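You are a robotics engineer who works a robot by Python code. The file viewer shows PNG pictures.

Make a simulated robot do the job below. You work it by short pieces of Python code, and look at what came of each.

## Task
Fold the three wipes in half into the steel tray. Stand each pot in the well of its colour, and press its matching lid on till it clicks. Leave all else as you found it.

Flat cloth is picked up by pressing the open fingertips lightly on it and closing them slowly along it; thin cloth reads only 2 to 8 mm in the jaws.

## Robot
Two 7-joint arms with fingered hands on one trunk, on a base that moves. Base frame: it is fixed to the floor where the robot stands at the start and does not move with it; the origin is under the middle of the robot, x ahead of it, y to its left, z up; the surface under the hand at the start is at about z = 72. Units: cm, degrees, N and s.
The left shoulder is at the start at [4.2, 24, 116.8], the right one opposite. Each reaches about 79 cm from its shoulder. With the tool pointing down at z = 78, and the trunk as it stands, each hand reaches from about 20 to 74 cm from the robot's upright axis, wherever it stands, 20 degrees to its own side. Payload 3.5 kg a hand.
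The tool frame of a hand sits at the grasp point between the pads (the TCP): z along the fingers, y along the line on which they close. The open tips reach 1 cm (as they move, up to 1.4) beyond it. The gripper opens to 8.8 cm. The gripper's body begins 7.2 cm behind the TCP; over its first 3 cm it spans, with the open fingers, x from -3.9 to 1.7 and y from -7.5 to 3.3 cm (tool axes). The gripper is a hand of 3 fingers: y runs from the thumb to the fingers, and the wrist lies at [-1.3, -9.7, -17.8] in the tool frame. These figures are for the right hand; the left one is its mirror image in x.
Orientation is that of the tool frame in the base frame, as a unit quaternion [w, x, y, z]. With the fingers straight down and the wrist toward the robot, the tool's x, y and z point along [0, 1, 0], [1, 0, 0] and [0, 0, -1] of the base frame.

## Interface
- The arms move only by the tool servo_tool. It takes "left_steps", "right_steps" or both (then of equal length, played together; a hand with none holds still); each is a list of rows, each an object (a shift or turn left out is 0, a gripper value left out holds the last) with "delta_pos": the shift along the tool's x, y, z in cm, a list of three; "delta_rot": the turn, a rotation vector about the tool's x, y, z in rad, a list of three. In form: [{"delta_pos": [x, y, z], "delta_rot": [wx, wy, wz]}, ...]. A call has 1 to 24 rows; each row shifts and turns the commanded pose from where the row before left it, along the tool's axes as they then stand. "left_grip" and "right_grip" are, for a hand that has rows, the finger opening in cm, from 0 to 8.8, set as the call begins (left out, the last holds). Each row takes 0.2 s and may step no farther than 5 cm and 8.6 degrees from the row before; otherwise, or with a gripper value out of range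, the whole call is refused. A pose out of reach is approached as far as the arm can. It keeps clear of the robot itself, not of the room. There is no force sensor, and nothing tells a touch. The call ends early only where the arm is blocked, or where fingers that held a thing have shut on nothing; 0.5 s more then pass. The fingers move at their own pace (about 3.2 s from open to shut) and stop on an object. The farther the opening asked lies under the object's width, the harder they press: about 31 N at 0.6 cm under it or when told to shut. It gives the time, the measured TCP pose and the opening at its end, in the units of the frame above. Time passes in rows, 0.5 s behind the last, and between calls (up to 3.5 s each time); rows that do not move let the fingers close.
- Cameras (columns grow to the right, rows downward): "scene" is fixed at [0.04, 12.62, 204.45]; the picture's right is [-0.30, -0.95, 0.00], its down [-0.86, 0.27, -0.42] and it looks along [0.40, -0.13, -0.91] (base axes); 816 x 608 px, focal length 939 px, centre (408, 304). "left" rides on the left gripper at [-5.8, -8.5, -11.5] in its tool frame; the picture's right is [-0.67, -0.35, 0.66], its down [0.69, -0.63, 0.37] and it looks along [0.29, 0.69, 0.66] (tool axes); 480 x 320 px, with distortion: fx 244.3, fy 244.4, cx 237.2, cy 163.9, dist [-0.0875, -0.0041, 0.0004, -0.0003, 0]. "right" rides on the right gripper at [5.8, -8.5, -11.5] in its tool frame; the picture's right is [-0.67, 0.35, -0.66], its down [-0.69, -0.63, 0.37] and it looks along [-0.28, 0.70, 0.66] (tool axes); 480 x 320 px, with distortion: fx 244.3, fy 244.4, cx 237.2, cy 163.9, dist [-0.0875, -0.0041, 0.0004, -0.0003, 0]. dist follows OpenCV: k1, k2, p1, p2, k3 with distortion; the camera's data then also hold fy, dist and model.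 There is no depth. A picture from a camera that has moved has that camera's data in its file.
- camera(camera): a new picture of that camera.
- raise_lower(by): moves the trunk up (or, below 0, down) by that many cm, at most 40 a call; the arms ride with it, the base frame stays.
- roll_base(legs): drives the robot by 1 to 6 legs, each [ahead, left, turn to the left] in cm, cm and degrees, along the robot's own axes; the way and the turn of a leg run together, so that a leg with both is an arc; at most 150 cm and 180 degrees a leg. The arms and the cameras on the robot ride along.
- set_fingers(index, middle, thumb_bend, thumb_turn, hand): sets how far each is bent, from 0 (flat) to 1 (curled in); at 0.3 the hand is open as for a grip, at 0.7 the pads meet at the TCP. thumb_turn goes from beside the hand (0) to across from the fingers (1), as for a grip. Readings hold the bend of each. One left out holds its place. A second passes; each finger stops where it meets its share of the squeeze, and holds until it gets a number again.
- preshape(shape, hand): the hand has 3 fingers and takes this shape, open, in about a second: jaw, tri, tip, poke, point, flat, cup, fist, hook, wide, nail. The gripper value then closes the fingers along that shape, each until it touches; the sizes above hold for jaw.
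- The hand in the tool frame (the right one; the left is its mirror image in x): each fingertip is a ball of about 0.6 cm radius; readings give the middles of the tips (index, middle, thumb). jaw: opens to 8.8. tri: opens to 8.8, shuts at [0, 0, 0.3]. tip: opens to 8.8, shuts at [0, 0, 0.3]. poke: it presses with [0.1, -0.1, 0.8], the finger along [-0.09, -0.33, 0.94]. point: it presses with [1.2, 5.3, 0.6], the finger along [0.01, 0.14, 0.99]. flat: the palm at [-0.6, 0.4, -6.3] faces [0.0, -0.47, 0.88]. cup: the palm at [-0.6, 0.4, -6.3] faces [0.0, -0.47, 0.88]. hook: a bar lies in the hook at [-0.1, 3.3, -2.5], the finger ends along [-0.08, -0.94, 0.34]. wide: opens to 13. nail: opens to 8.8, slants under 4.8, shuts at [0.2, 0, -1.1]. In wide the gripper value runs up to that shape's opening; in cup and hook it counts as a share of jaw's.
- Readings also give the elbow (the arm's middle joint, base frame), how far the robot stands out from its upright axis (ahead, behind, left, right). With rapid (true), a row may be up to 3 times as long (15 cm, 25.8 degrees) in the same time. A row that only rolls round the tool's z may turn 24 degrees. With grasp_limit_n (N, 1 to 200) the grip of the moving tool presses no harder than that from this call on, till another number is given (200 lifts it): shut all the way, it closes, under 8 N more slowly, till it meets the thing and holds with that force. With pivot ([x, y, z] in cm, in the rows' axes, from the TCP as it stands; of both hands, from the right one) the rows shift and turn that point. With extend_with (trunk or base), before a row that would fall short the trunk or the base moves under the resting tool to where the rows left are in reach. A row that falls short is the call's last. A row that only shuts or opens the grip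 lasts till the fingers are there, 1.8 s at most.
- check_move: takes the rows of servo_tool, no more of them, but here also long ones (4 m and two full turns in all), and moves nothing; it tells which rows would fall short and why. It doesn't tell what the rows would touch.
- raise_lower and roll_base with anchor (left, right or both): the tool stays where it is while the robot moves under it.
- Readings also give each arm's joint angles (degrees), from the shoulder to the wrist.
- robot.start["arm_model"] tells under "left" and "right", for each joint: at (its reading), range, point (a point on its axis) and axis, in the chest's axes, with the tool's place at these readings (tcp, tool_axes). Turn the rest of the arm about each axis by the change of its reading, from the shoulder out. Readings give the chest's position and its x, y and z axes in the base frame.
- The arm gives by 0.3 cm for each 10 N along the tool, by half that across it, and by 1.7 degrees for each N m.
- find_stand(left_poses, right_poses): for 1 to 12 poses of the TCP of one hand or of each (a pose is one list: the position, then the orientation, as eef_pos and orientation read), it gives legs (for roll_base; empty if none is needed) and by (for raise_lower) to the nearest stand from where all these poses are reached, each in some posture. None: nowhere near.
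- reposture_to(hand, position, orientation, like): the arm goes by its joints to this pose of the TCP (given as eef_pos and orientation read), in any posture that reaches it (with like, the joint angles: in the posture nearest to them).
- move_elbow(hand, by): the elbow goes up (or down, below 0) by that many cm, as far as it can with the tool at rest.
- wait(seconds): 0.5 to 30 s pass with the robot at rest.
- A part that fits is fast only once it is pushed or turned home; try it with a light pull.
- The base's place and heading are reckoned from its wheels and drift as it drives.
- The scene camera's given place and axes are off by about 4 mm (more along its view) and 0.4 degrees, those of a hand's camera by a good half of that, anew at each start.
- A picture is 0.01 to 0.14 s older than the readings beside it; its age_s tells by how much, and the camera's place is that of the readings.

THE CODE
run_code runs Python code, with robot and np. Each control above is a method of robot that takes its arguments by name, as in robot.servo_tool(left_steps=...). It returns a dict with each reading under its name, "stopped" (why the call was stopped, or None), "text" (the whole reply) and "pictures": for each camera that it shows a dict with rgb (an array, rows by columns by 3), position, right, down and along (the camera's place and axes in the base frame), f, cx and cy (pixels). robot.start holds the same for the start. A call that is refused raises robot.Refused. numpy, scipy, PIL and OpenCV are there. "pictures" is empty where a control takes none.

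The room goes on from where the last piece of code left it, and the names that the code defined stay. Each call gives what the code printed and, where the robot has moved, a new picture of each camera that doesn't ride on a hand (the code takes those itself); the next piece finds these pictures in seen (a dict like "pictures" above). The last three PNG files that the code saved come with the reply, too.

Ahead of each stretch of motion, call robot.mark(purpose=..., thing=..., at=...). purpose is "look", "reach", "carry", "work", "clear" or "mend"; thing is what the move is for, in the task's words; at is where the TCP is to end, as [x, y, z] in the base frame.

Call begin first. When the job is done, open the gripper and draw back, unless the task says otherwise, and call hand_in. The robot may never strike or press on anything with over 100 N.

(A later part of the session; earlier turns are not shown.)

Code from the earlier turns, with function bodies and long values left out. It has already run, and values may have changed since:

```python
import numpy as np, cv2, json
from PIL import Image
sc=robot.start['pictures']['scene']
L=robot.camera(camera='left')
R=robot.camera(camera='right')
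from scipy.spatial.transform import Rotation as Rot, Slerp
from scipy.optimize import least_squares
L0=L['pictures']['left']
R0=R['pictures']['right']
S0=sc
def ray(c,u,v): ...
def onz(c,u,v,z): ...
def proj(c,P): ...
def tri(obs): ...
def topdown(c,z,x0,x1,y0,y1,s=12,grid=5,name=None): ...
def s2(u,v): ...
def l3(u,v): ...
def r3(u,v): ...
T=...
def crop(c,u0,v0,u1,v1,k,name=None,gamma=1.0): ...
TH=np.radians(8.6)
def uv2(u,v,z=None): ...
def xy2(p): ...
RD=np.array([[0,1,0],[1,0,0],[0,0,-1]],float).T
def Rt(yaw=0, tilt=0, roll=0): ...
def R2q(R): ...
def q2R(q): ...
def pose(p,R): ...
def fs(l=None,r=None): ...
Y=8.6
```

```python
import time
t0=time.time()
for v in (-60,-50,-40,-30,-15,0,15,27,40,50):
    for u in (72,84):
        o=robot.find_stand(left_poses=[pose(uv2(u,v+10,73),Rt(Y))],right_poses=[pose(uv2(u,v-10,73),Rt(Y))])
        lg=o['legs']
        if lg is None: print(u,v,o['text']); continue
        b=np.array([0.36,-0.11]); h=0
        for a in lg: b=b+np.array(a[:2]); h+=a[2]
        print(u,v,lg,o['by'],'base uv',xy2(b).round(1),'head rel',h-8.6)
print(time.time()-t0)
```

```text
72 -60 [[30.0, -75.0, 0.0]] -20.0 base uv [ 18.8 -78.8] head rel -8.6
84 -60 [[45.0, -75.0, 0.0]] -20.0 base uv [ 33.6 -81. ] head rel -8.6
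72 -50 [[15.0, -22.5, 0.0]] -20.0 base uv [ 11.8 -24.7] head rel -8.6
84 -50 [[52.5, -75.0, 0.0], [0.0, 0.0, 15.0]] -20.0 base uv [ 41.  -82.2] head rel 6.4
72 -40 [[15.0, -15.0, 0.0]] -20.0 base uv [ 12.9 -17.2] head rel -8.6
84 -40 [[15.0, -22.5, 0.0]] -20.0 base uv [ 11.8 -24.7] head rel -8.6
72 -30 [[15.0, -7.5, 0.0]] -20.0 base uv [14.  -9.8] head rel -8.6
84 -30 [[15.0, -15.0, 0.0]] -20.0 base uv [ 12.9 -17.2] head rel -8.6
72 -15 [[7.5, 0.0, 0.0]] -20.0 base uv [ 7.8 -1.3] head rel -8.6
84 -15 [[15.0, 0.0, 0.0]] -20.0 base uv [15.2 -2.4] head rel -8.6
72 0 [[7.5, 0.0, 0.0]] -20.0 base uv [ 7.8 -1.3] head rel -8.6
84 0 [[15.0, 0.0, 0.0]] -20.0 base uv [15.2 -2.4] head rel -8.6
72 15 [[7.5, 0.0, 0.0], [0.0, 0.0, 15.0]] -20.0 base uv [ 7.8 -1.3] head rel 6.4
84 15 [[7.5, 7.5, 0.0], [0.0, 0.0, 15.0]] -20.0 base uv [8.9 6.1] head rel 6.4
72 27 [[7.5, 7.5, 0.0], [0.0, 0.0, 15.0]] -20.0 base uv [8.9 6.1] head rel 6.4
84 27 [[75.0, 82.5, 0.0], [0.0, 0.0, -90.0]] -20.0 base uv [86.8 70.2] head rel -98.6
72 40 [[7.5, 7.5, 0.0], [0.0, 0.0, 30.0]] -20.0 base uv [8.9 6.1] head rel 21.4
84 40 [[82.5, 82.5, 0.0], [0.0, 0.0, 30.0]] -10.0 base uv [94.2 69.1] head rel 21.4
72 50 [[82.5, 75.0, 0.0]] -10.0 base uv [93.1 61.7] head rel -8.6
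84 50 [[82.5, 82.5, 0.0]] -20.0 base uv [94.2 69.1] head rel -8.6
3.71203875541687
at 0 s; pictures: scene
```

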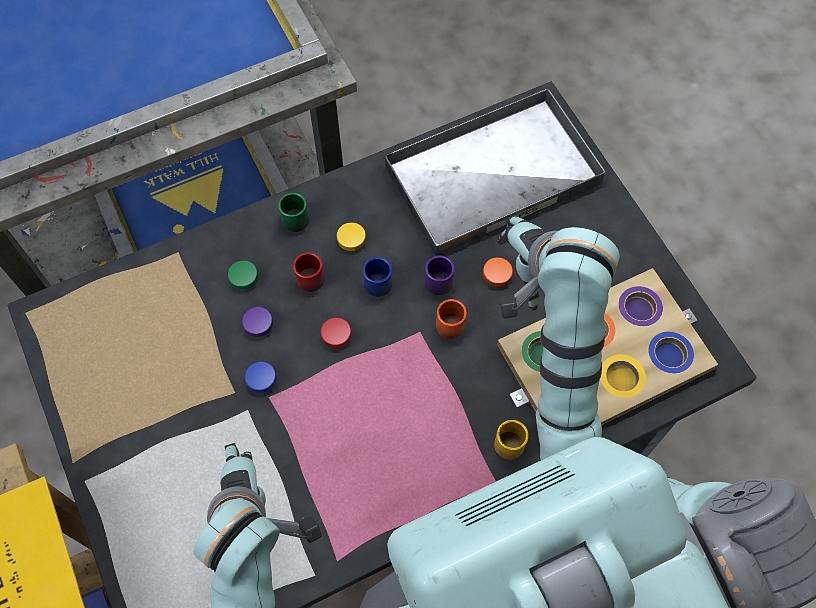

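```python
for x,z in ((80,105),(86,105),(90,110),(92,115),(86,120)):
    print(x,z,fs([([x,10,z],Rt(0,30))],[([x,-10,z],Rt(0,30))]).replace('\n',' '))
AM=robot.start['arm_model']
def fk(h,q):
    m=AM[h]; R=np.eye(3); t=np.zeros(3); pts=[]; axs=[]
    for i in range(7):
        a=np.array(m['axis'][i]); a/=np.linalg.norm(a); p=np.array(m['point'][i])
        pts.append(R@p+t); axs.append(R@a)
        Ri=Rot.from_rotvec(a*np.radians(q[i]-m['at'][i])).as_matrix()
        t=t+R@(p-Ri@p); R=R@Ri
    return R@np.array(m['tcp'])+t, R@np.array(m['tool_axes']).T, np.array(pts), np.array(axs)
CH0=np.array(robot.start['chest position'])-np.array([0.36,-0.11,0]); CR0=np.array(robot.start['chest axes']).T
def chest(b):
    Rz=Rot.from_euler('z',b[2],degrees=True).as_matrix()
    return np.array([b[0],b[1],0])+Rz@CH0, Rz@CR0
def ik(h,p,R,q0,ch,it=80):
    cp,cR=ch; pl=cR.T@(np.array(p)-cp); Rl=cR.T@R
    q=np.array(q0,float); lo,hi=np.array(AM[h]['range']).T
    for _ in range(it):
        t,Rr,pts,axs=fk(h,q)
        e=np.r_[pl-t,20*Rot.from_matrix(Rl@Rr.T).as_rotvec()]
        if np.linalg.norm(e)<0.01: break
        J=np.vstack([np.cross(axs,t-pts).T,20*axs.T])
        e=e*min(1,4/np.linalg.norm(e))
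        w=np.ones(7)
        for k in range(2):
            Jw=J*w; dq=w*(Jw.T@np.linalg.solve(Jw@Jw.T+1.0*np.eye(6),e))
            w=np.where(((q>=hi-1e-6)&(dq>0))|((q<=lo+1e-6)&(dq<0)),0,w)
        q=np.clip(q+np.degrees(dq),lo,hi)
    t,Rr,pts,axs=fk(h,q)
    err=np.linalg.norm(pl-t)+20*np.linalg.norm(Rot.from_matrix(Rl@Rr.T).as_rotvec())
    return q,err,(cR@pts.T).T+cp
qL=robot.start['left_joint angles']; qR=robot.start['right_joint angles']
def stand(u,v,hr): 
    b=uv2(u,v); return [b[0],b[1],hr+8.6]
def test(name,b,lp,rp):
    out=[]
    for h,q0,P in (('left',qL,lp),('right',qR,rp)):
        q=q0
        for p,R in P:
            q,e,pts=ik(h,p,R,q,chest(b)); out.append('%s e%.1f q%s elb%s'%(h[0],e,q.round(0).astype(int).tolist(),xy2(pts[3]).round(0).tolist()))
    print(name); print('  '+'\n  '.join(out))
np.set_printoptions(suppress=True,linewidth=160)
test('pink',[.36,-.11,0],[(uv2(40.2,8.5,73),Rt(Y)),(uv2(40.2,8.5,93),Rt(Y))],[(uv2(40.2,-11.5,73),Rt(Y)),(uv2(40.2,-11.5,93),Rt(Y))])
for s in ((3,8,15),(8,6,20),(8,6,10)):
    test('white%s'%(s,),stand(*s),[(uv2(40.8,37.2,73),Rt(Y)),(uv2(40.8,37.2,93),Rt(Y))],[(uv2(40.8,17.2,73),Rt(Y)),(uv2(40.8,17.2,93),Rt(Y))])
for s in ((9,6,12),(9,6,20),(12,4,20)):
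    test('tan%s'%(s,),stand(*s),[(uv2(69.5,37,73),Rt(Y))],[(uv2(69.5,17,73),Rt(Y))])
for s in ((11.5,-21,-12),(13,-20,-15)):
    test('tray%s'%(s,),stand(*s),[(uv2(80,-28,90),Rt(Y,20)),(uv2(80,-28,83),Rt(Y,20)),(uv2(69.5,-28,74),Rt(Y,20))],[(uv2(80,-48,90),Rt(Y,20)),(uv2(80,-48,83),Rt(Y,20)),(uv2(69.5,-48,74),Rt(Y,20))])
```

```text
80 105 legs: [[15.0, 0.0, 0.0]] by: -20.0
86 105 legs: [[15.0, 0.0, 0.0]] by: -20.0
90 110 legs: [[15.0, 0.0, 0.0]] by: -20.0
92 115 legs: None by: None
86 120 legs: None by: None
pink
  l e0.0 q[-2, 6, -24, 114, 7, -87, 59] elb[7.0, 25.0, 87.0]
  l e0.0 q[13, -20, -12, 138, 20, -137, 52] elb[12.0, 11.0, 89.0]
  r e0.0 q[8, 0, -28, 103, 10, -82, 46] elb[4.0, -23.0, 87.0]
  r e0.0 q[19, -23, -16, 126, 21, -130, 44] elb[10.0, -13.0, 90.0]
white(3, 8, 15)
  l e0.0 q[9, 18, -17, 105, 34, -76, 30] elb[3.0, 42.0, 88.0]
  l e0.0 q[25, 14, -4, 128, 67, -134, 57] elb[12.0, 41.0, 90.0]
  r e0.0 q[7, -10, -35, 96, -9, -94, 79] elb[13.0, -7.0, 87.0]
  r e0.0 q[20, -23, -32, 119, 9, -140, 82] elb[17.0, 1.0, 91.0]
white(8, 6, 20)
  l e0.0 q[5, 20, -18, 109, 37, -75, 26] elb[3.0, 40.0, 88.0]
  l e0.0 q[22, 19, -6, 133, 73, -133, 59] elb[12.0, 42.0, 90.0]
  r e0.0 q[0, -11, -40, 101, -14, -98, 86] elb[16.0, -8.0, 88.0]
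  r e0.0 q[13, -23, -41, 123, 9, -149, 93] elb[20.0, -1.0, 90.0]
white(8, 6, 10)
  l e0.0 q[-5, 23, -10, 116, 36, -73, 29] elb[3.0, 41.0, 89.0]
  l e0.0 q[12, 28, 2, 141, 77, -131, 65] elb[12.0, 45.0, 91.0]
  r e0.0 q[4, -13, -46, 94, -12, -96, 84] elb[15.0, -8.0, 88.0]
  r e0.0 q[19, -23, -46, 116, 17, -150, 98] elb[20.0, -2.0, 91.0]
tan(9, 6, 12)
  l e0.0 q[52, 13, -15, 39, 38, -50, 14] elb[32.0, 37.0, 98.0]
  r e0.0 q[56, -8, -18, 35, 1, -64, 72] elb[39.0, -3.0, 99.0]
tan(9, 6, 20)
  l e3.0 q[71, 3, -77, 3, 104, -30, -5] elb[33.0, 32.0, 104.0]
  r e0.0 q[44, -2, -11, 54, 1, -74, 71] elb[39.0, -3.0, 94.0]
tan(12, 4, 20)
  l e0.0 q[57, 8, -20, 33, 41, -47, 8] elb[33.0, 36.0, 99.0]
  r e0.0 q[41, -5, -14, 58, -1, -78, 74] elb[40.0, -5.0, 93.0]
tray(11.5, -21, -12)
  l e0.0 q[55, 3, -20, 64, 2, -76, 71] elb[44.0, -7.0, 99.0]
  l e0.0 q[54, 3, -25, 53, -5, -64, 77] elb[44.0, -7.0, 98.0]
  l e0.0 q[35, 0, -32, 66, -17, -67, 86] elb[36.0, -5.0, 91.0]
  r e0.0 q[57, 10, -7, 56, 27, -53, 20] elb[36.0, -51.0, 100.0]
  r e0.0 q[56, 9, -10, 43, 23, -37, 16] elb[36.0, -50.0, 100.0]
  r e0.0 q[32, 9, -12, 67, 17, -37, 18] elb[26.0, -51.0, 91.0]
tray(13, -20, -15)
  l e0.0 q[51, 4, -18, 71, 2, -82, 72] elb[45.0, -7.0, 97.0]
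  l e0.0 q[49, 4, -23, 61, -5, -70, 77] elb[45.0, -6.0, 96.0]
  l e0.0 q[31, 1, -32, 72, -18, -71, 88] elb[37.0, -4.0, 90.0]
  r e0.0 q[57, 9, -8, 57, 28, -54, 19] elb[36.0, -50.0, 100.0]
  r e0.0 q[56, 8, -11, 44, 25, -38, 14] elb[36.0, -50.0, 99.0]
  r e0.0 q[32, 8, -14, 68, 19, -37, 16] elb[26.0, -50.0, 91.0]
at 0 s; pictures: scene
```

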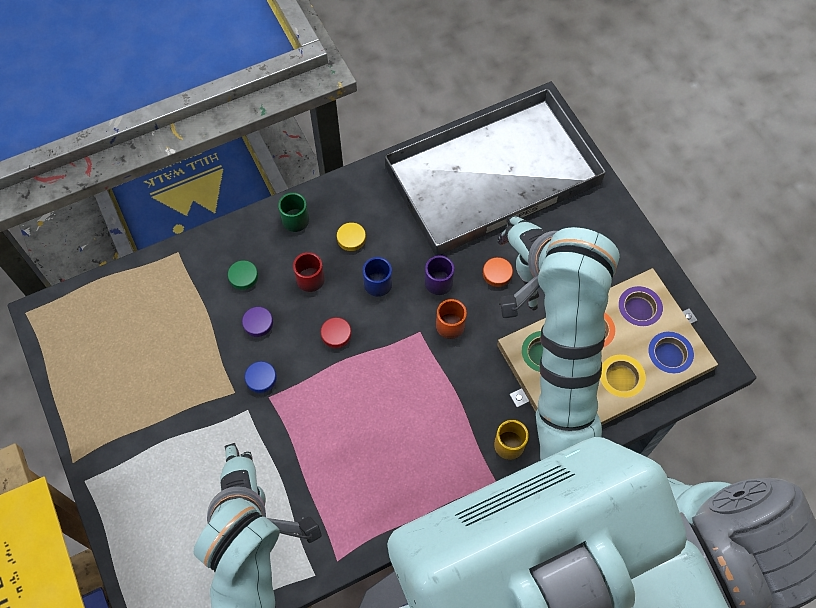

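```python
from scipy.interpolate import splprep, splev
CMD={}; LAST={'r':robot.start}
def meas(h,r=None):
    r=r or LAST['r']; return np.array(r[h+'_eef_pos'],float), q2R(r[h+'_orientation'])
def sync(hs=('left','right')):
    for h in hs: CMD[h]=meas(h)
sync()
def dense(start,wps,rnd=3.0):
    # polyline with rounded corners; orientation slerped between waypoints along the length
    P=[start[0]]+[np.array(w[0],float) for w in wps]; Rs=[start[1]]+[w[1] for w in wps]
    seg=[max(np.linalg.norm(P[i+1]-P[i]),np.degrees(np.linalg.norm(Rot.from_matrix(Rs[i].T@Rs[i+1]).as_rotvec()))*0.58,1e-3) for i in range(len(wps))]
    S=np.r_[0,np.cumsum(seg)]; s=np.linspace(0,S[-1],400); P=np.array(P)
    X=np.stack([np.interp(s,S,P[:,k]) for k in range(3)],1)
    for i in range(1,len(P)-1):
        r=min(wps[i-1][2] if len(wps[i-1])>2 else rnd,seg[i-1]/2,seg[i]/2)
        if r<=0: continue
        a=P[i]+(P[i-1]-P[i])*r/seg[i-1]; b=P[i]+(P[i+1]-P[i])*r/seg[i]
        m=(s>S[i]-r)&(s<S[i]+r); t=((s[m]-S[i]+r)/(2*r))[:,None]
        X[m]=(1-t)**2*a+2*t*(1-t)*P[i]+t*t*b
    return s,X,Slerp(S,Rot.from_matrix(np.array(Rs)))
def prof(L,vmax,v0=None,v1=None,acc=1.2,n=None):
    v0=min(vmax,1.2) if v0 is None else v0; v1=min(vmax,0.7) if v1 is None else v1
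    for k in range(1,200):
        i=np.arange(k); v=np.minimum(vmax,np.minimum(v0+acc*i,v1+acc*0.7*(k-1-i)))
        if (n is None and v.sum()>=L) or k==n: return np.cumsum(v)/v.sum()
def plan(ways,vmax=4.0,v0=None,v1=None,acc=1.2):
    D={h:dense(CMD[h],w) for h,w in ways.items()}
    f=prof(max(d[0][-1] for d in D.values()),vmax,v0,v1,acc); out={}
    for h,(s,X,sl) in D.items():
        ss=np.clip(f*s[-1],0,s[-1]); Ps=np.stack([np.interp(ss,s,X[:,k]) for k in range(3)],1)
        out[h]=list(zip(Ps,sl(ss).as_matrix()))
    return out
def torows(h,seq,start=None):
    p,R=start or CMD[h]; rows=[]
    for p2,R2 in seq:
        rows.append({'delta_pos':[round(float(a),4) for a in R.T@(p2-p)],'delta_rot':[round(float(a),5) for a in Rot.from_matrix(R.T@R2).as_rotvec()]}); p,R=p2,R2
    return rows
def rep(r=None,hs=('left','right'),full=False):
    r=r or LAST['r']
    for h in hs:
        p,R=meas(h,r); e=p-CMD[h][0]; er=np.degrees(Rot.from_matrix(R@CMD[h][1].T).as_rotvec())
        print(h[0].upper(),'pos',p.round(2),'err',e.round(2),'rot',er.round(1),'gap',r[h+'_finger_gap'],'elb',r[h+'_elbow'],*(['q',r[h+'_joint angles'],'tips',r[h+'_fingertips'],'bend',r[h+'_bend']] if full else []))
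    print('  t',r['clock'],'stopped',r['stopped'],'base',r['robot x, y, heading'],'chest',r['chest position'])
def play(seqs,grips=None,quiet=False,**kw):
    n=len(next(iter(seqs.values()))); k=int(np.ceil(n/24)); m=int(np.ceil(n/k))
    for i in range(0,n,m):
        a=dict(kw)
        for h,sq in seqs.items():
            a[h+'_steps']=torows(h,sq[i:i+m])
            if grips and h in grips and i==0: a[h+'_grip']=grips[h]
        r=robot.servo_tool(**a); LAST['r']=r
        for h,sq in seqs.items(): CMD[h]=sq[i:i+m][-1]
        if r['stopped']:
            print('STOPPED',r['text']); rep(r,list(seqs)); sync(list(seqs)); raise RuntimeError('stopped')
    if not quiet: rep(r,list(seqs))
    return r
def chk(seqs):
    a={}
    for h,sq in seqs.items():
        st=int(np.ceil(len(sq)/24)); s2_=sq[::-1][::st][::-1]; a[h+'_steps']=torows(h,s2_)
    o=robot.check_move(**a); print('check:',o['text']); return o
def hold(h,n): return [CMD[h]]*n
PICS=[]
def snap(h,name=None,k=3):
    c=robot.camera(camera=h)['pictures'][h]; c['cam']=h; c['base']=list(LAST['r']['robot x, y, heading'])
    if h!='scene': c['tool']=meas(h); c['tips']=np.array(LAST['r'][h+'_fingertips'])
    PICS.append(c); c['id']=len(PICS)-1
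    if name: Image.fromarray(c['rgb']).resize((c['rgb'].shape[1]*k,c['rgb'].shape[0]*k),Image.BICUBIC).save(name)
    return c
for c,h in ((S0,'scene'),(L0,'left'),(R0,'right')):
    c['cam']=h; c['base']=[.36,-.11,0]
    if h!='scene': c['tool']=meas(h); c['tips']=np.array(robot.start[h+'_fingertips'])
    PICS.append(c); c['id']=len(PICS)-1
mid=np.array([39.4,4.1]); yw=7.4; lat=np.array([-np.sin(np.radians(yw)),np.cos(np.radians(yw))])
pl=np.r_[mid+10*lat,77.5]; pr=np.r_[mid-10*lat,77.5]
sq=plan({'left':[(pl+[0,0,3.5],Rt(yw)),(pl,Rt(yw))],'right':[(pr+[0,0,5],Rt(yw)),(pr,Rt(yw))]},vmax=3.5)
print(len(sq['left'])); o=chk(sq); print({k:v for k,v in o.items() if k!='text'})
```

```text
10
check: every row is in reach
left fingertips at the last pose, as now bent (base frame): [[43.0, 14.1, 77.5], [42.9, 15.5, 77.4], [33.1, 13.3, 77.6]]
right fingertips at the last pose, as now bent (base frame): [[45.4, -4.7, 77.4], [45.7, -6.1, 77.3], [35.6, -6.5, 77.5]]
{'stopped': None, 'every row is in reach': '', 'left fingertips at the last pose, as now bent (base frame)': [[43.0, 14.1, 77.5], [42.9, 15.5, 77.4], [33.1, 13.3, 77.6]], 'right fingertips at the last pose, as now bent (base frame)': [[45.4, -4.7, 77.4], [45.7, -6.1, 77.3], [35.6, -6.5, 77.5]], 'pictures': {}}
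at 0 s; pictures: scene
```

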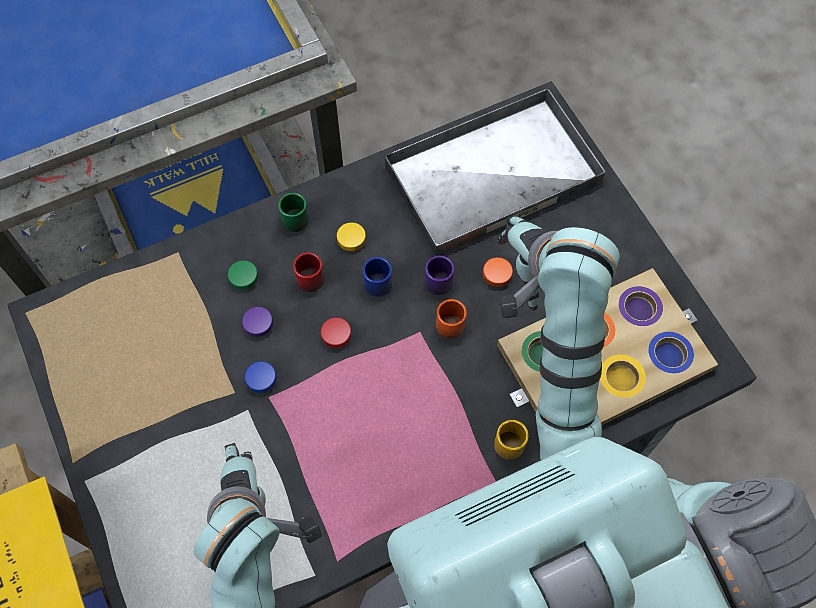

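```python
robot.mark(purpose='reach',thing='pink wipe',at=[float(pl[0]),float(pl[1]),73.0])
r=play(sq,{'left':6.0,'right':6.0}); rep(full=True)
cl=snap('left','l.png'); cr=snap('right','r.png'); cs=snap('scene','s.png',2)
```

```text
L pos [38.07 14.01 77.65] err [-0.04 -0.01  0.15] rot [-0.2 -0.   0.1] gap 5.83 elb [5.4, 29.3, 87.0]
R pos [40.63 -5.86 77.63] err [-0.06 -0.04  0.13] rot [ 0.2  0.  -0.1] gap 5.99 elb [12.8, -29.2, 88.0]
  t 3.1 stopped None base [0.36, -0.11, -0.0] chest [0.64, 0.02, 117.13]
L pos [38.07 14.01 77.65] err [-0.04 -0.01  0.15] rot [-0.2 -0.   0.1] gap 5.83 elb [5.4, 29.3, 87.0] q [3.2, 12.7, -28.7, 122.6, 17.7, -101.7, 70.2] tips [[-0.51, 3.56, 0.29], [0.9, 3.53, 0.32], [0.02, -3.67, 0.16]] bend [0.43, 0.43, 0.43, 0.99]
R pos [40.63 -5.86 77.63] err [-0.06 -0.04  0.13] rot [ 0.2  0.  -0.1] gap 5.99 elb [12.8, -29.2, 88.0] q [17.2, 14.6, -39.7, 113.5, 24.7, -99.3, 70.9] tips [[0.52, 3.63, 0.38], [-0.87, 3.55, 0.36], [0.03, -3.7, 0.21]] bend [0.42, 0.42, 0.44, 0.99]
  t 3.1 stopped None base [0.36, -0.11, -0.0] chest [0.64, 0.02, 117.13]
at 3 s; pictures: scene, l.png, r.png, s.png
```

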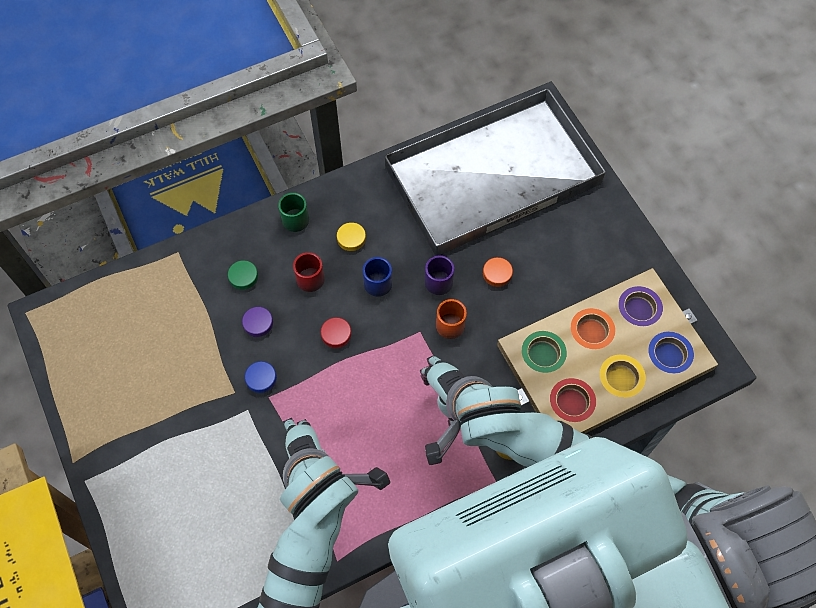

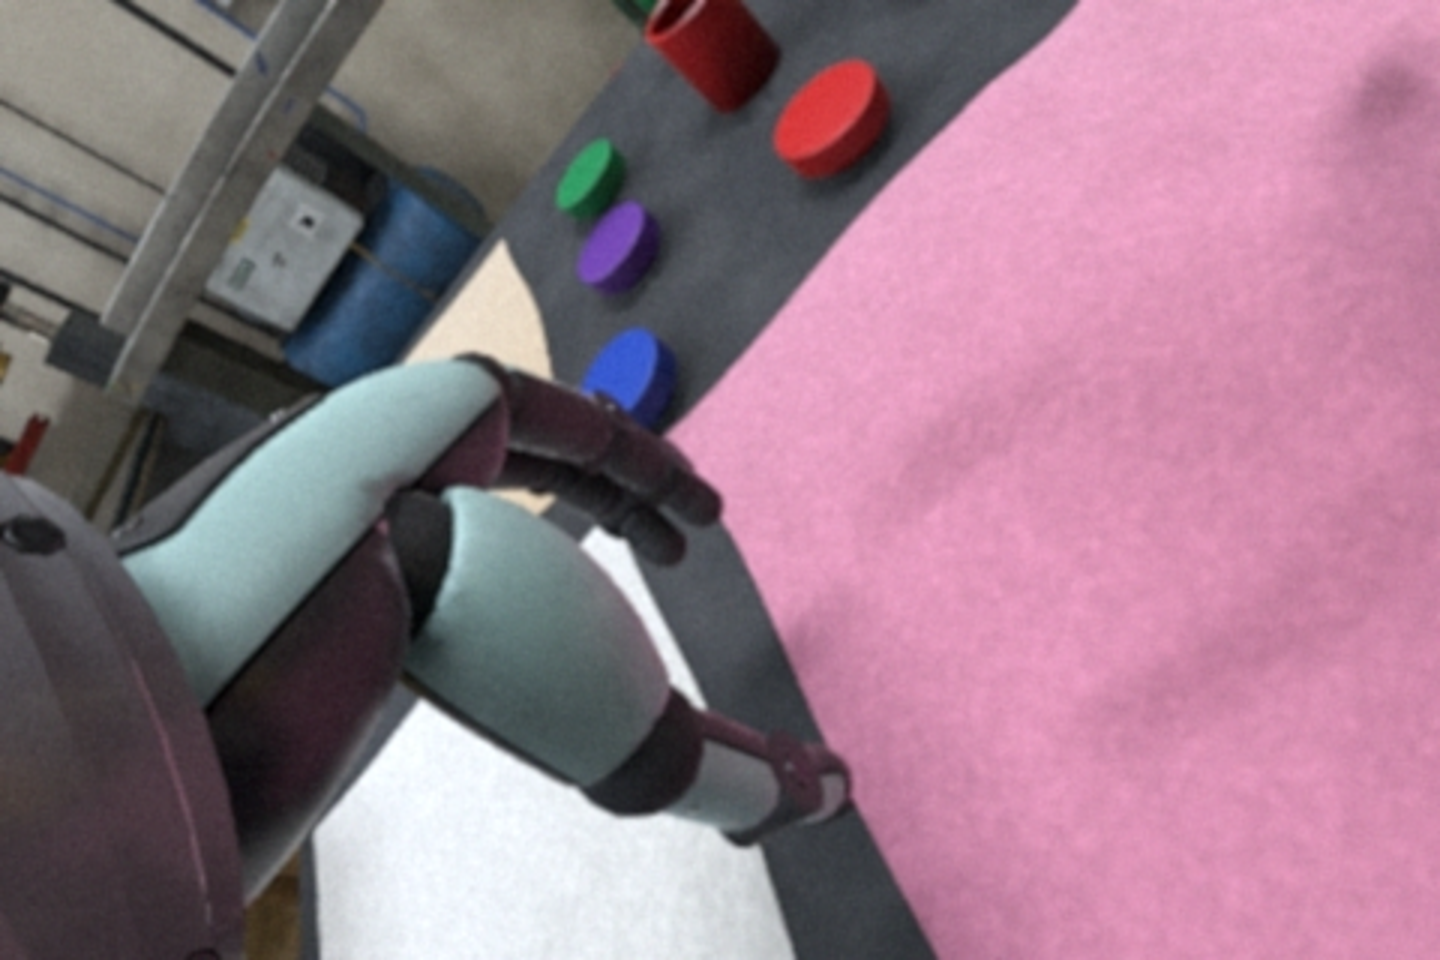

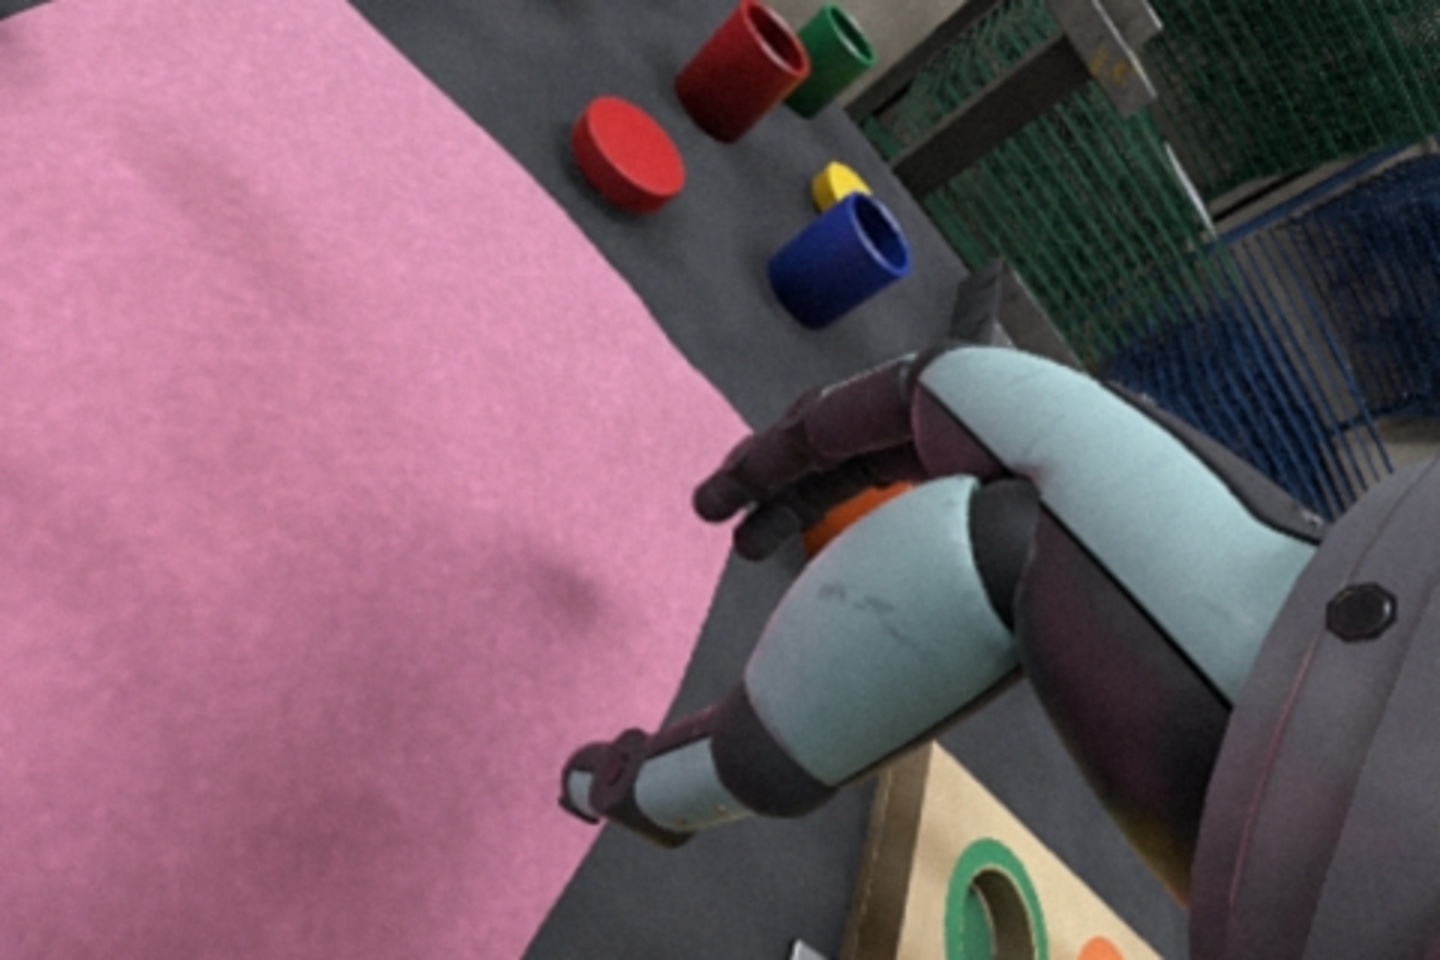

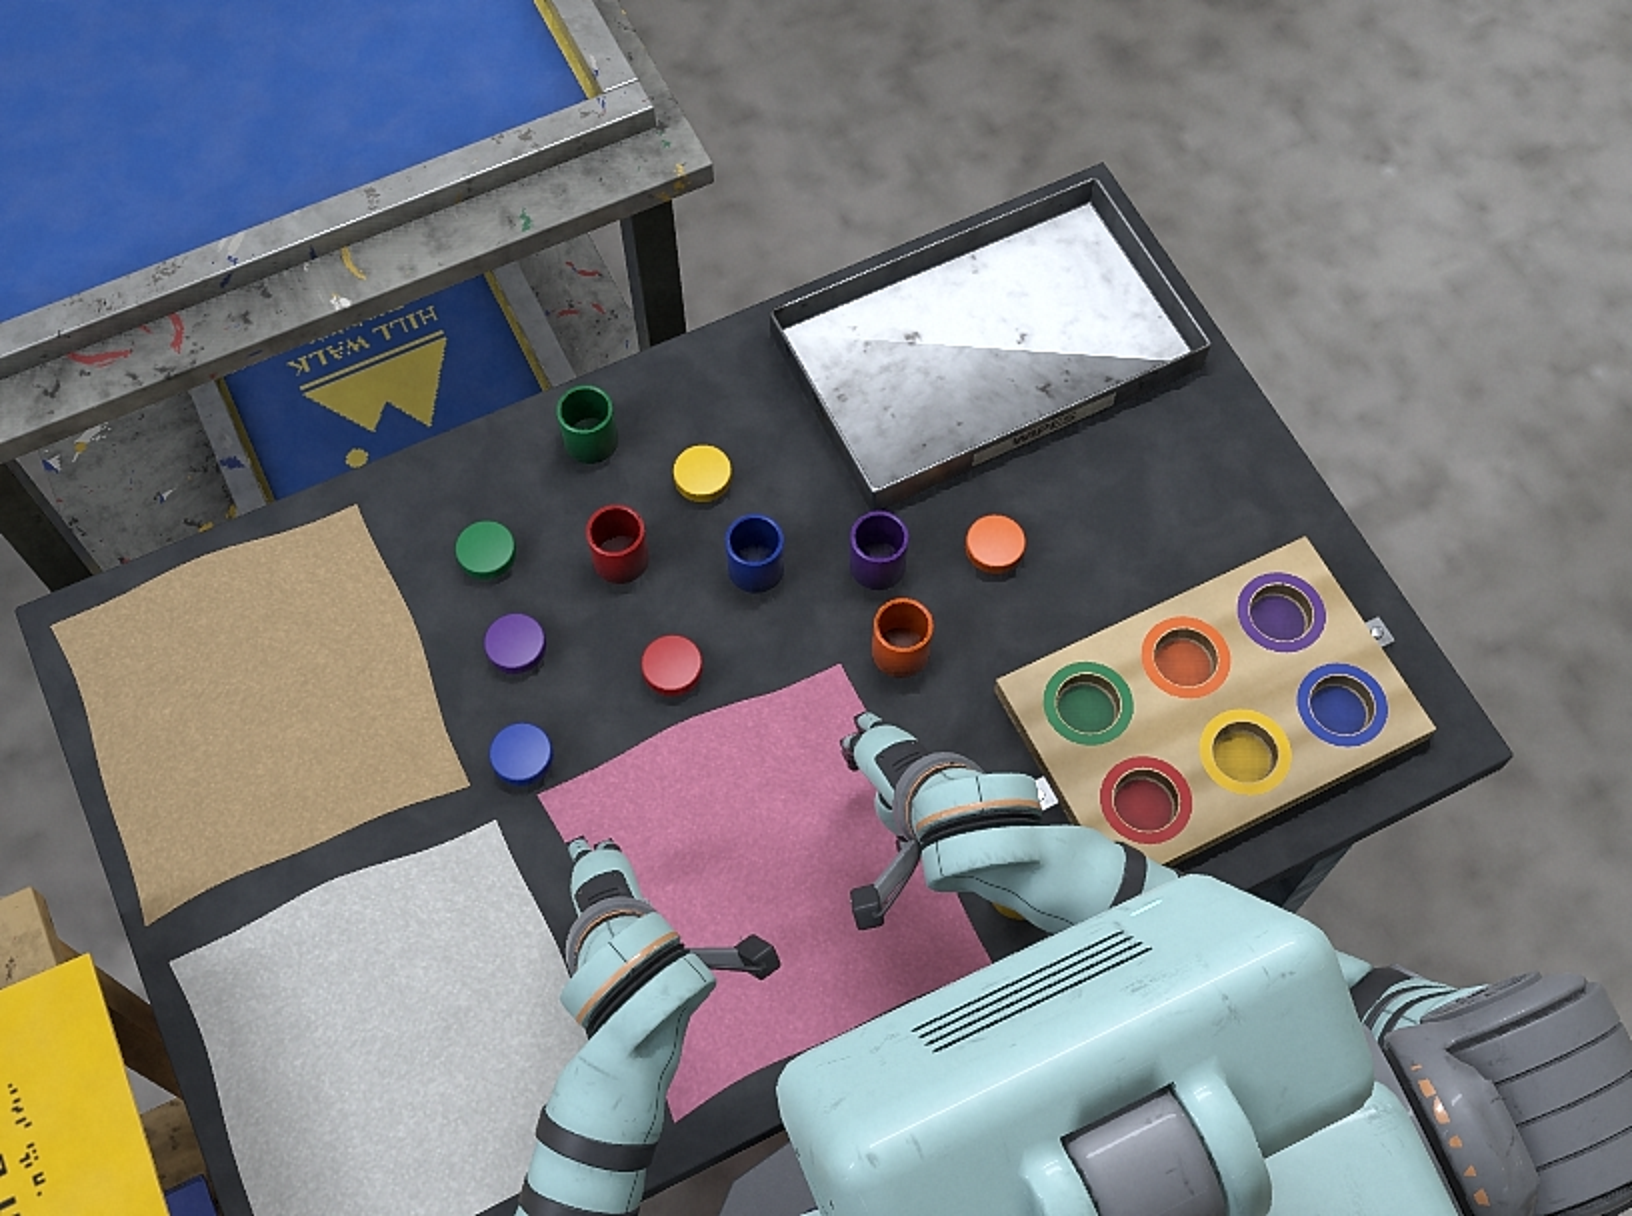

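```python
from scipy.ndimage import map_coordinates, gaussian_filter
from scipy.spatial import ConvexHull
COL=['red','blue','purple','orange','green','yellow']
M={'zt':72.0,'Rp':2.2,'Hp':5.0,'Rl':2.3,'Hl':1.6,'Hb':0.5,'Ro':3.35,'Hr':2.5}
for k in ('scene','left','right'):
    for i in range(6): M['%s%d'%(k,i)]=0.0
px={'pot':{'red':(615,529),'blue':(755,539),'purple':(879,536),'orange':(903,622),'green':(585,409),'yellow':(1025,866)},
    'lid':{'red':(671,662),'orange':(996,541),'yellow':(702,471),'blue':(520,751),'purple':(515,640),'green':(485,546)},
    'well':{'green':(1089,703),'orange':(1186,657),'purple':(1282,612),'red':(1146,799),'yellow':(1245,752),'blue':(1342,704)}}
for t,z in (('pot',77),('lid',73.6),('well',74.5)):
    for c,(u,v) in px[t].items():
        p=onz(*s2(u,v),z); M[t+c+'x']=p[0]; M[t+c+'y']=p[1]
def cc(c,M_=None):
    # camera with the fitted mount correction (in its own axes) and base drift
    m=M_ or M; k=c['cam']; A=np.array([c['right'],c['down'],c['along']],float).T
    d=np.array([m['%s%d'%(k,i)] for i in range(6)])
    A2=A@Rot.from_rotvec(np.radians(d[3:])).as_matrix(); pos=np.array(c['position'])+A@d[:3]
    if k!='scene' and c.get('st'):
        s=c['st']; Rz=Rot.from_euler('z',m[s+'h'],degrees=True).as_matrix(); b=np.array([c['base'][0],c['base'][1],0])
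        pos=b+Rz@(pos-b)+np.array([m[s+'x'],m[s+'y'],0]); A2=Rz@A2
    o=dict(c); o.update(position=pos,right=A2[:,0],down=A2[:,1],along=A2[:,2]); return o
def P3(i,u,v): return (i,(u+.5)/3-.5,(v+.5)/3-.5)
def P2(i,u,v): return (i,(u+.5)/2-.5,(v+.5)/2-.5)
# ids: 0 scene,1 L0,2 R0,3 L,4 R,5 scene
PTS={'pinkFL':[P2(0,538,796),P3(1,843,360)],'pinkNL':[P2(0,676,1123),P3(1,1417,818)],'whiteFR':[P2(0,496,820),P3(1,804,423),P3(3,597,524)],'whiteNR':[P2(0,630,1151),P3(1,1332,928)],
'whiteFL':[P2(0,170,962),P3(1,510,777),P3(3,314,829)],'tanNR':[P2(0,469,785),P3(1,761,406)],'tanFR':[P2(0,357,505),P3(1,600,254),P3(3,504,238)],'pinkFR':[P2(0,840,663),P3(2,220,495)],
'rackFL':[P2(0,996,681),P3(2,332,739),P3(4,934,742)],'trayNL':[P2(0,873,495),P3(2,501,417)],'trayFL':[P2(0,772,313),P3(2,617,246),P3(4,1000,258)]}
CEN={('pot','red'):[P2(0,615,529),P3(2,246,94),P3(1,793,33),P3(4,778,40)],('pot','blue'):[P2(0,755,539),P3(2,336,272),P3(4,882,234)],('pot','purple'):[P2(0,879,536),P3(2,446,441)],('pot','orange'):[P2(0,903,622),P3(2,324,541)],('pot','green'):[P2(0,585,409),P3(2,396,53),P3(4,852,35)],
('lid','red'):[P2(0,671,662),P3(2,73,240),P3(1,943,99),P3(3,825,108),P3(4,636,147)],('lid','orange'):[P2(0,996,541),P3(2,535,607)],('lid','yellow'):[P2(0,702,471),P3(2,400,220)],('lid','blue'):[P2(0,520,751),P3(1,797,322)],('lid','purple'):[P2(0,515,640),P3(1,750,228),P3(3,612,243)],('lid','green'):[P2(0,485,546),P3(1,697,183),P3(3,585,175)],
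('well','green'):[P2(5,1089,703),P3(2,385,910)]}
for k,o in PTS.items():
    p,_=tri([(PICS[i],u,v) for i,u,v in o]); M[k+'x'],M[k+'y'],M[k+'z']=p
M['cz']=0.15
def prior(m):
    r=[]
    for k,sp,sr in (('scene',(.4,.4,.7),.35),('left',(.2,.2,.3),.22),('right',(.2,.2,.3),.22)):
        r+=[m['%s%d'%(k,i)]/sp[i] for i in range(3)]+[m['%s%d'%(k,i)]/sr for i in range(3,6)]
    r+=[(m['zt']-72)/0.6,(m['cz']-0.15)/0.1]
    return r
def ptres(m,C,sig=0.7):
    r=[]
    for k,o in PTS.items():
        p=np.array([m[k+'x'],m[k+'y'],m[k+'z']])
        for i,u,v in o: r+=list((proj(C[i],p)-[u,v])/sig)
        if k[:3] in('pin','whi','tan'): r.append((p[2]-m['zt']-m['cz'])/0.08)
        if k[:4]=='rack': r.append((p[2]-m['zt']-m['Hr'])/0.08)
    return r
def solve(keys,fun,loss='soft_l1'):
    x0=np.array([M[k] for k in keys])
    def f(x):
        m=dict(M); m.update(zip(keys,x)); return np.array(fun(m))
    s=least_squares(f,x0,loss=loss,f_scale=1.5,max_nfev=25); M.update(zip(keys,map(float,s.x)))
    J=s.jac; sd=np.sqrt(np.diag(np.linalg.pinv(J.T@J))); return s,dict(zip(keys,sd))
def f1(m):
    C=[cc(c,m) for c in PICS]; r=prior(m)+ptres(m,C)
    for (t,c),o in CEN.items():
        p=np.array([m[t+c+'x'],m[t+c+'y'],m['zt']+m[{'pot':'Hp','lid':'Hl','well':'Hr'}[t]]])
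        for i,u,v in o: r+=list((proj(C[i],p)-[u,v])/0.8)
    return r
keys=[k for k in M if k not in('Rp','Rl','Hb','Ro') and not(k.startswith('well') and 'green' not in k) and not k.startswith('potyellow')]
s,sd=solve(keys,f1); print('rms',np.sqrt(np.mean(s.fun**2)))
for k in keys[:23]: print(k,round(M[k],2),'+-',round(sd[k],2),end='; ')
```

```text
rms 0.7895001058224207
zt 72.24 +- 0.24; Hp 4.8 +- 0.2; Hl 1.45 +- 0.17; Hr 2.05 +- 0.25; scene0 0.04 +- 0.36; scene1 -0.05 +- 0.36; scene2 0.25 +- 0.39; scene3 0.07 +- 0.15; scene4 0.2 +- 0.16; scene5 0.08 +- 0.16; left0 0.08 +- 0.16; left1 0.04 +- 0.16; left2 -0.25 +- 0.22; left3 -0.03 +- 0.16; left4 -0.14 +- 0.18; left5 -0.06 +- 0.16; right0 -0.02 +- 0.16; right1 -0.07 +- 0.16; right2 0.09 +- 0.22; right3 -0.03 +- 0.18; right4 -0.04 +- 0.16; right5 0.05 +- 0.12; potredx 67.89 +- 0.24;
at 3 s; pictures: none, as the robot has not moved
```

```python
HUE={'red':0,'orange':20,'yellow':47,'green':143,'blue':226,'purple':272}
def ishue(rgb,c,smin=0.35,tol=16):
    h=cv2.cvtColor((np.clip(rgb,0,255)/255).astype(np.float32).reshape(-1,1,3),cv2.COLOR_RGB2HSV).reshape(-1,3)
    d=np.abs((h[:,0]-HUE[c]+180)%360-180); return (d<tol)&(h[:,1]>smin)
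def samp(c,uv):
    if 'f32' not in c: c['f32']=np.stack([gaussian_filter(c['rgb'][...,k].astype(float),0.5) for k in range(3)],-1)
    return np.stack([map_coordinates(c['f32'][...,k],[uv[...,1],uv[...,0]],order=1,mode='nearest') for k in range(3)],-1)
def geom(m,t,c):
    # centre, radius, z bottom, z top
    if t=='pot': return m[t+c+'x'],m[t+c+'y'],m['Rp'],m['zt'],m['zt']+m['Hp']
    if t=='lid': return m[t+c+'x'],m[t+c+'y'],m['Rl'],m['zt']+m['Hb'],m['zt']+m['Hl']
    if t=='well': return m[t+c+'x'],m[t+c+'y'],m['Ro'],m['zt']+m['Hr'],m['zt']+m['Hr']
def X3(g,ph,s): return np.stack([g[0]+g[2]*np.cos(ph),g[1]+g[2]*np.sin(ph),g[3]+s*(g[4]-g[3])],-1)
def sil(C,g,n=48):
    ph=np.linspace(0,2*np.pi,n,endpoint=False)
    if g[3]==g[4]: PH,S=ph,np.ones(n); T=np.stack([-np.sin(PH),np.cos(PH),0*PH],-1)
    else:
        d=np.array(C['position'])[:2]-np.array(g[:2]); D=np.linalg.norm(d); a0=np.arctan2(d[1],d[0]); al=np.arccos(min(1,g[2]/D))
        front=np.cos(ph-a0)>np.cos(al); keep=np.abs(np.abs((ph-a0+np.pi)%(2*np.pi)-np.pi)-al)>0.12
        PH=ph[keep]; S=np.where(front,0.,1.)[keep]; T=np.stack([-np.sin(PH),np.cos(PH),0*PH],-1)
        k=max(2,int((g[4]-g[3])/0.5)); ss=(np.arange(k)+.5)/k
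        PH=np.r_[PH,[a0+al]*k,[a0-al]*k]; S=np.r_[S,ss,ss]; T=np.vstack([T,np.tile([0,0,1.],(2*k,1))])
    X=X3(g,PH,S); uv=proj(C,X); t=proj(C,X+0.02*T)-uv; t/=np.linalg.norm(t,axis=1,keepdims=True)+1e-12
    N=np.stack([t[:,1],-t[:,0]],-1); cen=proj(C,[g[0],g[1],(g[3]+g[4])/2]); N*=np.sign(((uv-cen)*N).sum(1))[:,None]
    return PH,S,uv,N
def edges(c,C,g,col,rng=2.0,outsat=0.33,smin=0.35):
    PH,S,uv,N=sil(C,g); H,W=c['rgb'].shape[:2]
    ts=np.arange(-rng-2.5,rng+2.51,0.25); pr=samp(c,uv[:,None]+ts[None,:,None]*N[:,None]); out=[]
    for j in range(len(PH)):
        if not(4<uv[j,0]<W-5 and 4<uv[j,1]<H-5): continue
        gr=np.linalg.norm(pr[j,4:]-pr[j,:-4],axis=1); tt=ts[2:-2]; ok=np.abs(tt)<=rng
        k=np.argmax(np.where(ok,gr,0))
        if abs(tt[k])>rng-0.2 or gr[k]<8: continue
        w=np.clip(gr[k-4:k+5]-0.5*gr[k],0,None); t0=(w*tt[k-4:k+5]).sum()/w.sum()
        cin=samp(c,(uv[j]+(t0-1.6)*N[j])[None]); cout=samp(c,(uv[j]+(t0+2.8)*N[j])[None])
        if not ishue(cin,col,smin)[0]: continue
        so=(cout.max()-cout.min())/max(cout.max(),1)
        if so>outsat: continue
        out.append((PH[j],S[j],*(uv[j]+t0*N[j]),*N[j]))
    return np.array(out).reshape(-1,6)
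def eres(C,g,E): return ((proj(C,X3(g,E[:,0],E[:,1]))-E[:,2:4])*E[:,4:6]).sum(1)
for k in ('scene','left','right'): M['b'+k]=0.0
VIS={}  # picture id -> objects still at their first place
ALL=[(t,c) for t in('pot','lid','well') for c in COL]
for i in range(6): VIS[i]=ALL
def gather(rng):
    OB=[]
    for i,obs in VIS.items():
        c=PICS[i]; C=cc(c)
        for t,col in obs:
            g=geom(M,t,col); u=proj(C,[g[0],g[1],g[4]]); H,W=c['rgb'].shape[:2]
            if not(-20<u[0]<W+20 and -20<u[1]<H+20): continue
            E=edges(c,C,g,col,rng,0.55 if t=='well' else 0.33)
            if len(E)>=12: OB.append((i,t,col,E))
    return OB
def f2(m):
    C={i:cc(c,m) for i,c in enumerate(PICS) if i in VIS}; r=prior(m)+ptres(m,C,0.8)+[m['b'+k]/0.3 for k in('scene','left','right')]
    return np.concatenate([r]+[(eres(C[i],geom(m,t,col),E)+m['b'+PICS[i]['cam']])/0.6 for i,t,col,E in OB])
for rng in (3.0,2.0,1.5):
    OB=gather(rng); keys=list(M); s,sd=solve(keys,f2); print(len(OB),'rms',np.sqrt(np.mean(s.fun**2)))
for k in keys:
    if not any(k.startswith(p) for p in PTS): print(k,round(M[k],2),'+-',round(sd[k],2),end='; ')
def overlay(c,geoms,name=None,k=3,box=None,pts=()):
    C=cc(c); im=cv2.resize(c['rgb'],None,fx=k,fy=k,interpolation=cv2.INTER_CUBIC); ph=np.linspace(0,2*np.pi,60)
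    for g in geoms:
        for s_ in (0,1):
            for u,v in proj(C,X3(g,ph,np.full(60,s_))):
                if abs(u)<2000: cv2.circle(im,(int(round((u+.5)*k-.5)),int(round((v+.5)*k-.5))),1,(0,255,255) if s_ else (255,255,255),-1)
    for p in pts:
        u,v=proj(C,p)
        if abs(u)<2000: cv2.drawMarker(im,(int(round((u+.5)*k-.5)),int(round((v+.5)*k-.5))),(0,255,0),cv2.MARKER_CROSS,12,1)
    if box: im=im[box[1]*k:box[3]*k,box[0]*k:box[2]*k]
    if name: Image.fromarray(im).save(name)
    return im
def tipsw(c): p,R=c['tool']; return p+c['tips']@R.T
G=[geom(M,t,c) for t,c in ALL]
overlay(PICS[5],G,'s.png',3,(200,170,740,480)); overlay(PICS[2],G,'r0.png',pts=tipsw(PICS[2])); overlay(PICS[4],G,'r.png',pts=tipsw(PICS[4]));
```

```text
60 rms 0.8055202477214868
63 rms 0.7445790674347529
63 rms 0.5908213030558535
zt 72.14 +- 0.18; Rp 2.15 +- 0.02; Hp 4.7 +- 0.03; Rl 2.23 +- 0.02; Hl 1.75 +- 0.03; Hb 0.39 +- 0.02; Ro 3.38 +- 0.02; Hr 2.11 +- 0.05; scene0 0.9 +- 0.34; scene1 0.1 +- 0.27; scene2 0.08 +- 0.19; scene3 0.15 +- 0.11; scene4 -0.12 +- 0.13; scene5 0.2 +- 0.07; left0 0.17 +- 0.15; left1 -0.02 +- 0.12; left2 -0.29 +- 0.16; left3 -0.12 +- 0.09; left4 -0.2 +- 0.08; left5 0.01 +- 0.07; right0 0.11 +- 0.14; right1 0.06 +- 0.12; right2 0.11 +- 0.15; right3 0.05 +- 0.09; right4 -0.19 +- 0.06; right5 0.21 +- 0.04; potredx 67.89 +- 0.12; potredy 6.58 +- 0.15; potbluex 63.86 +- 0.11; potbluey -3.31 +- 0.14; potpurplex 61.2 +- 0.11; potpurpley -12.45 +- 0.14; potorangex 53.64 +- 0.11; potorangey -11.78 +- 0.13; potgreenx 78.99 +- 0.12; potgreeny 6.06 +- 0.16; potyellowx 33.13 +- 0.11; potyellowy -13.85 +- 0.13; lidredx 57.45 +- 0.11; lidredy 5.31 +- 0.14; lidorangex 59.66 +- 0.11; lidorangey -21.66 +- 0.14; lidyellowx 72.79 +- 0.12; lidyellowy -1.56 +- 0.15; lidbluex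 53.97 +- 0.11; lidbluey 17.99 +- 0.15; lidpurplex 62.88 +- 0.11; lidpurpley 16.23 +- 0.15; lidgreenx 71.42 +- 0.12; lidgreeny 16.5 +- 0.16; wellgreenx 44.5 +- 0.12; wellgreeny -23.44 +- 0.13; wellorangex 45.73 +- 0.12; wellorangey -31.81 +- 0.13; wellpurplex 46.98 +- 0.13; wellpurpley -40.21 +- 0.13; wellredx 36.07 +- 0.12; wellredy -24.67 +- 0.12; wellyellowx 37.33 +- 0.12; wellyellowy -33.06 +- 0.12; wellbluex 38.57 +- 0.13; wellbluey -41.44 +- 0.12; cz 0.18 +- 0.08; bscene -0.08 +- 0.1; bleft -0.1 +- 0.1; bright -0.09 +- 0.11;
at 3 s; pictures: s.png, r0.png, r.png
```

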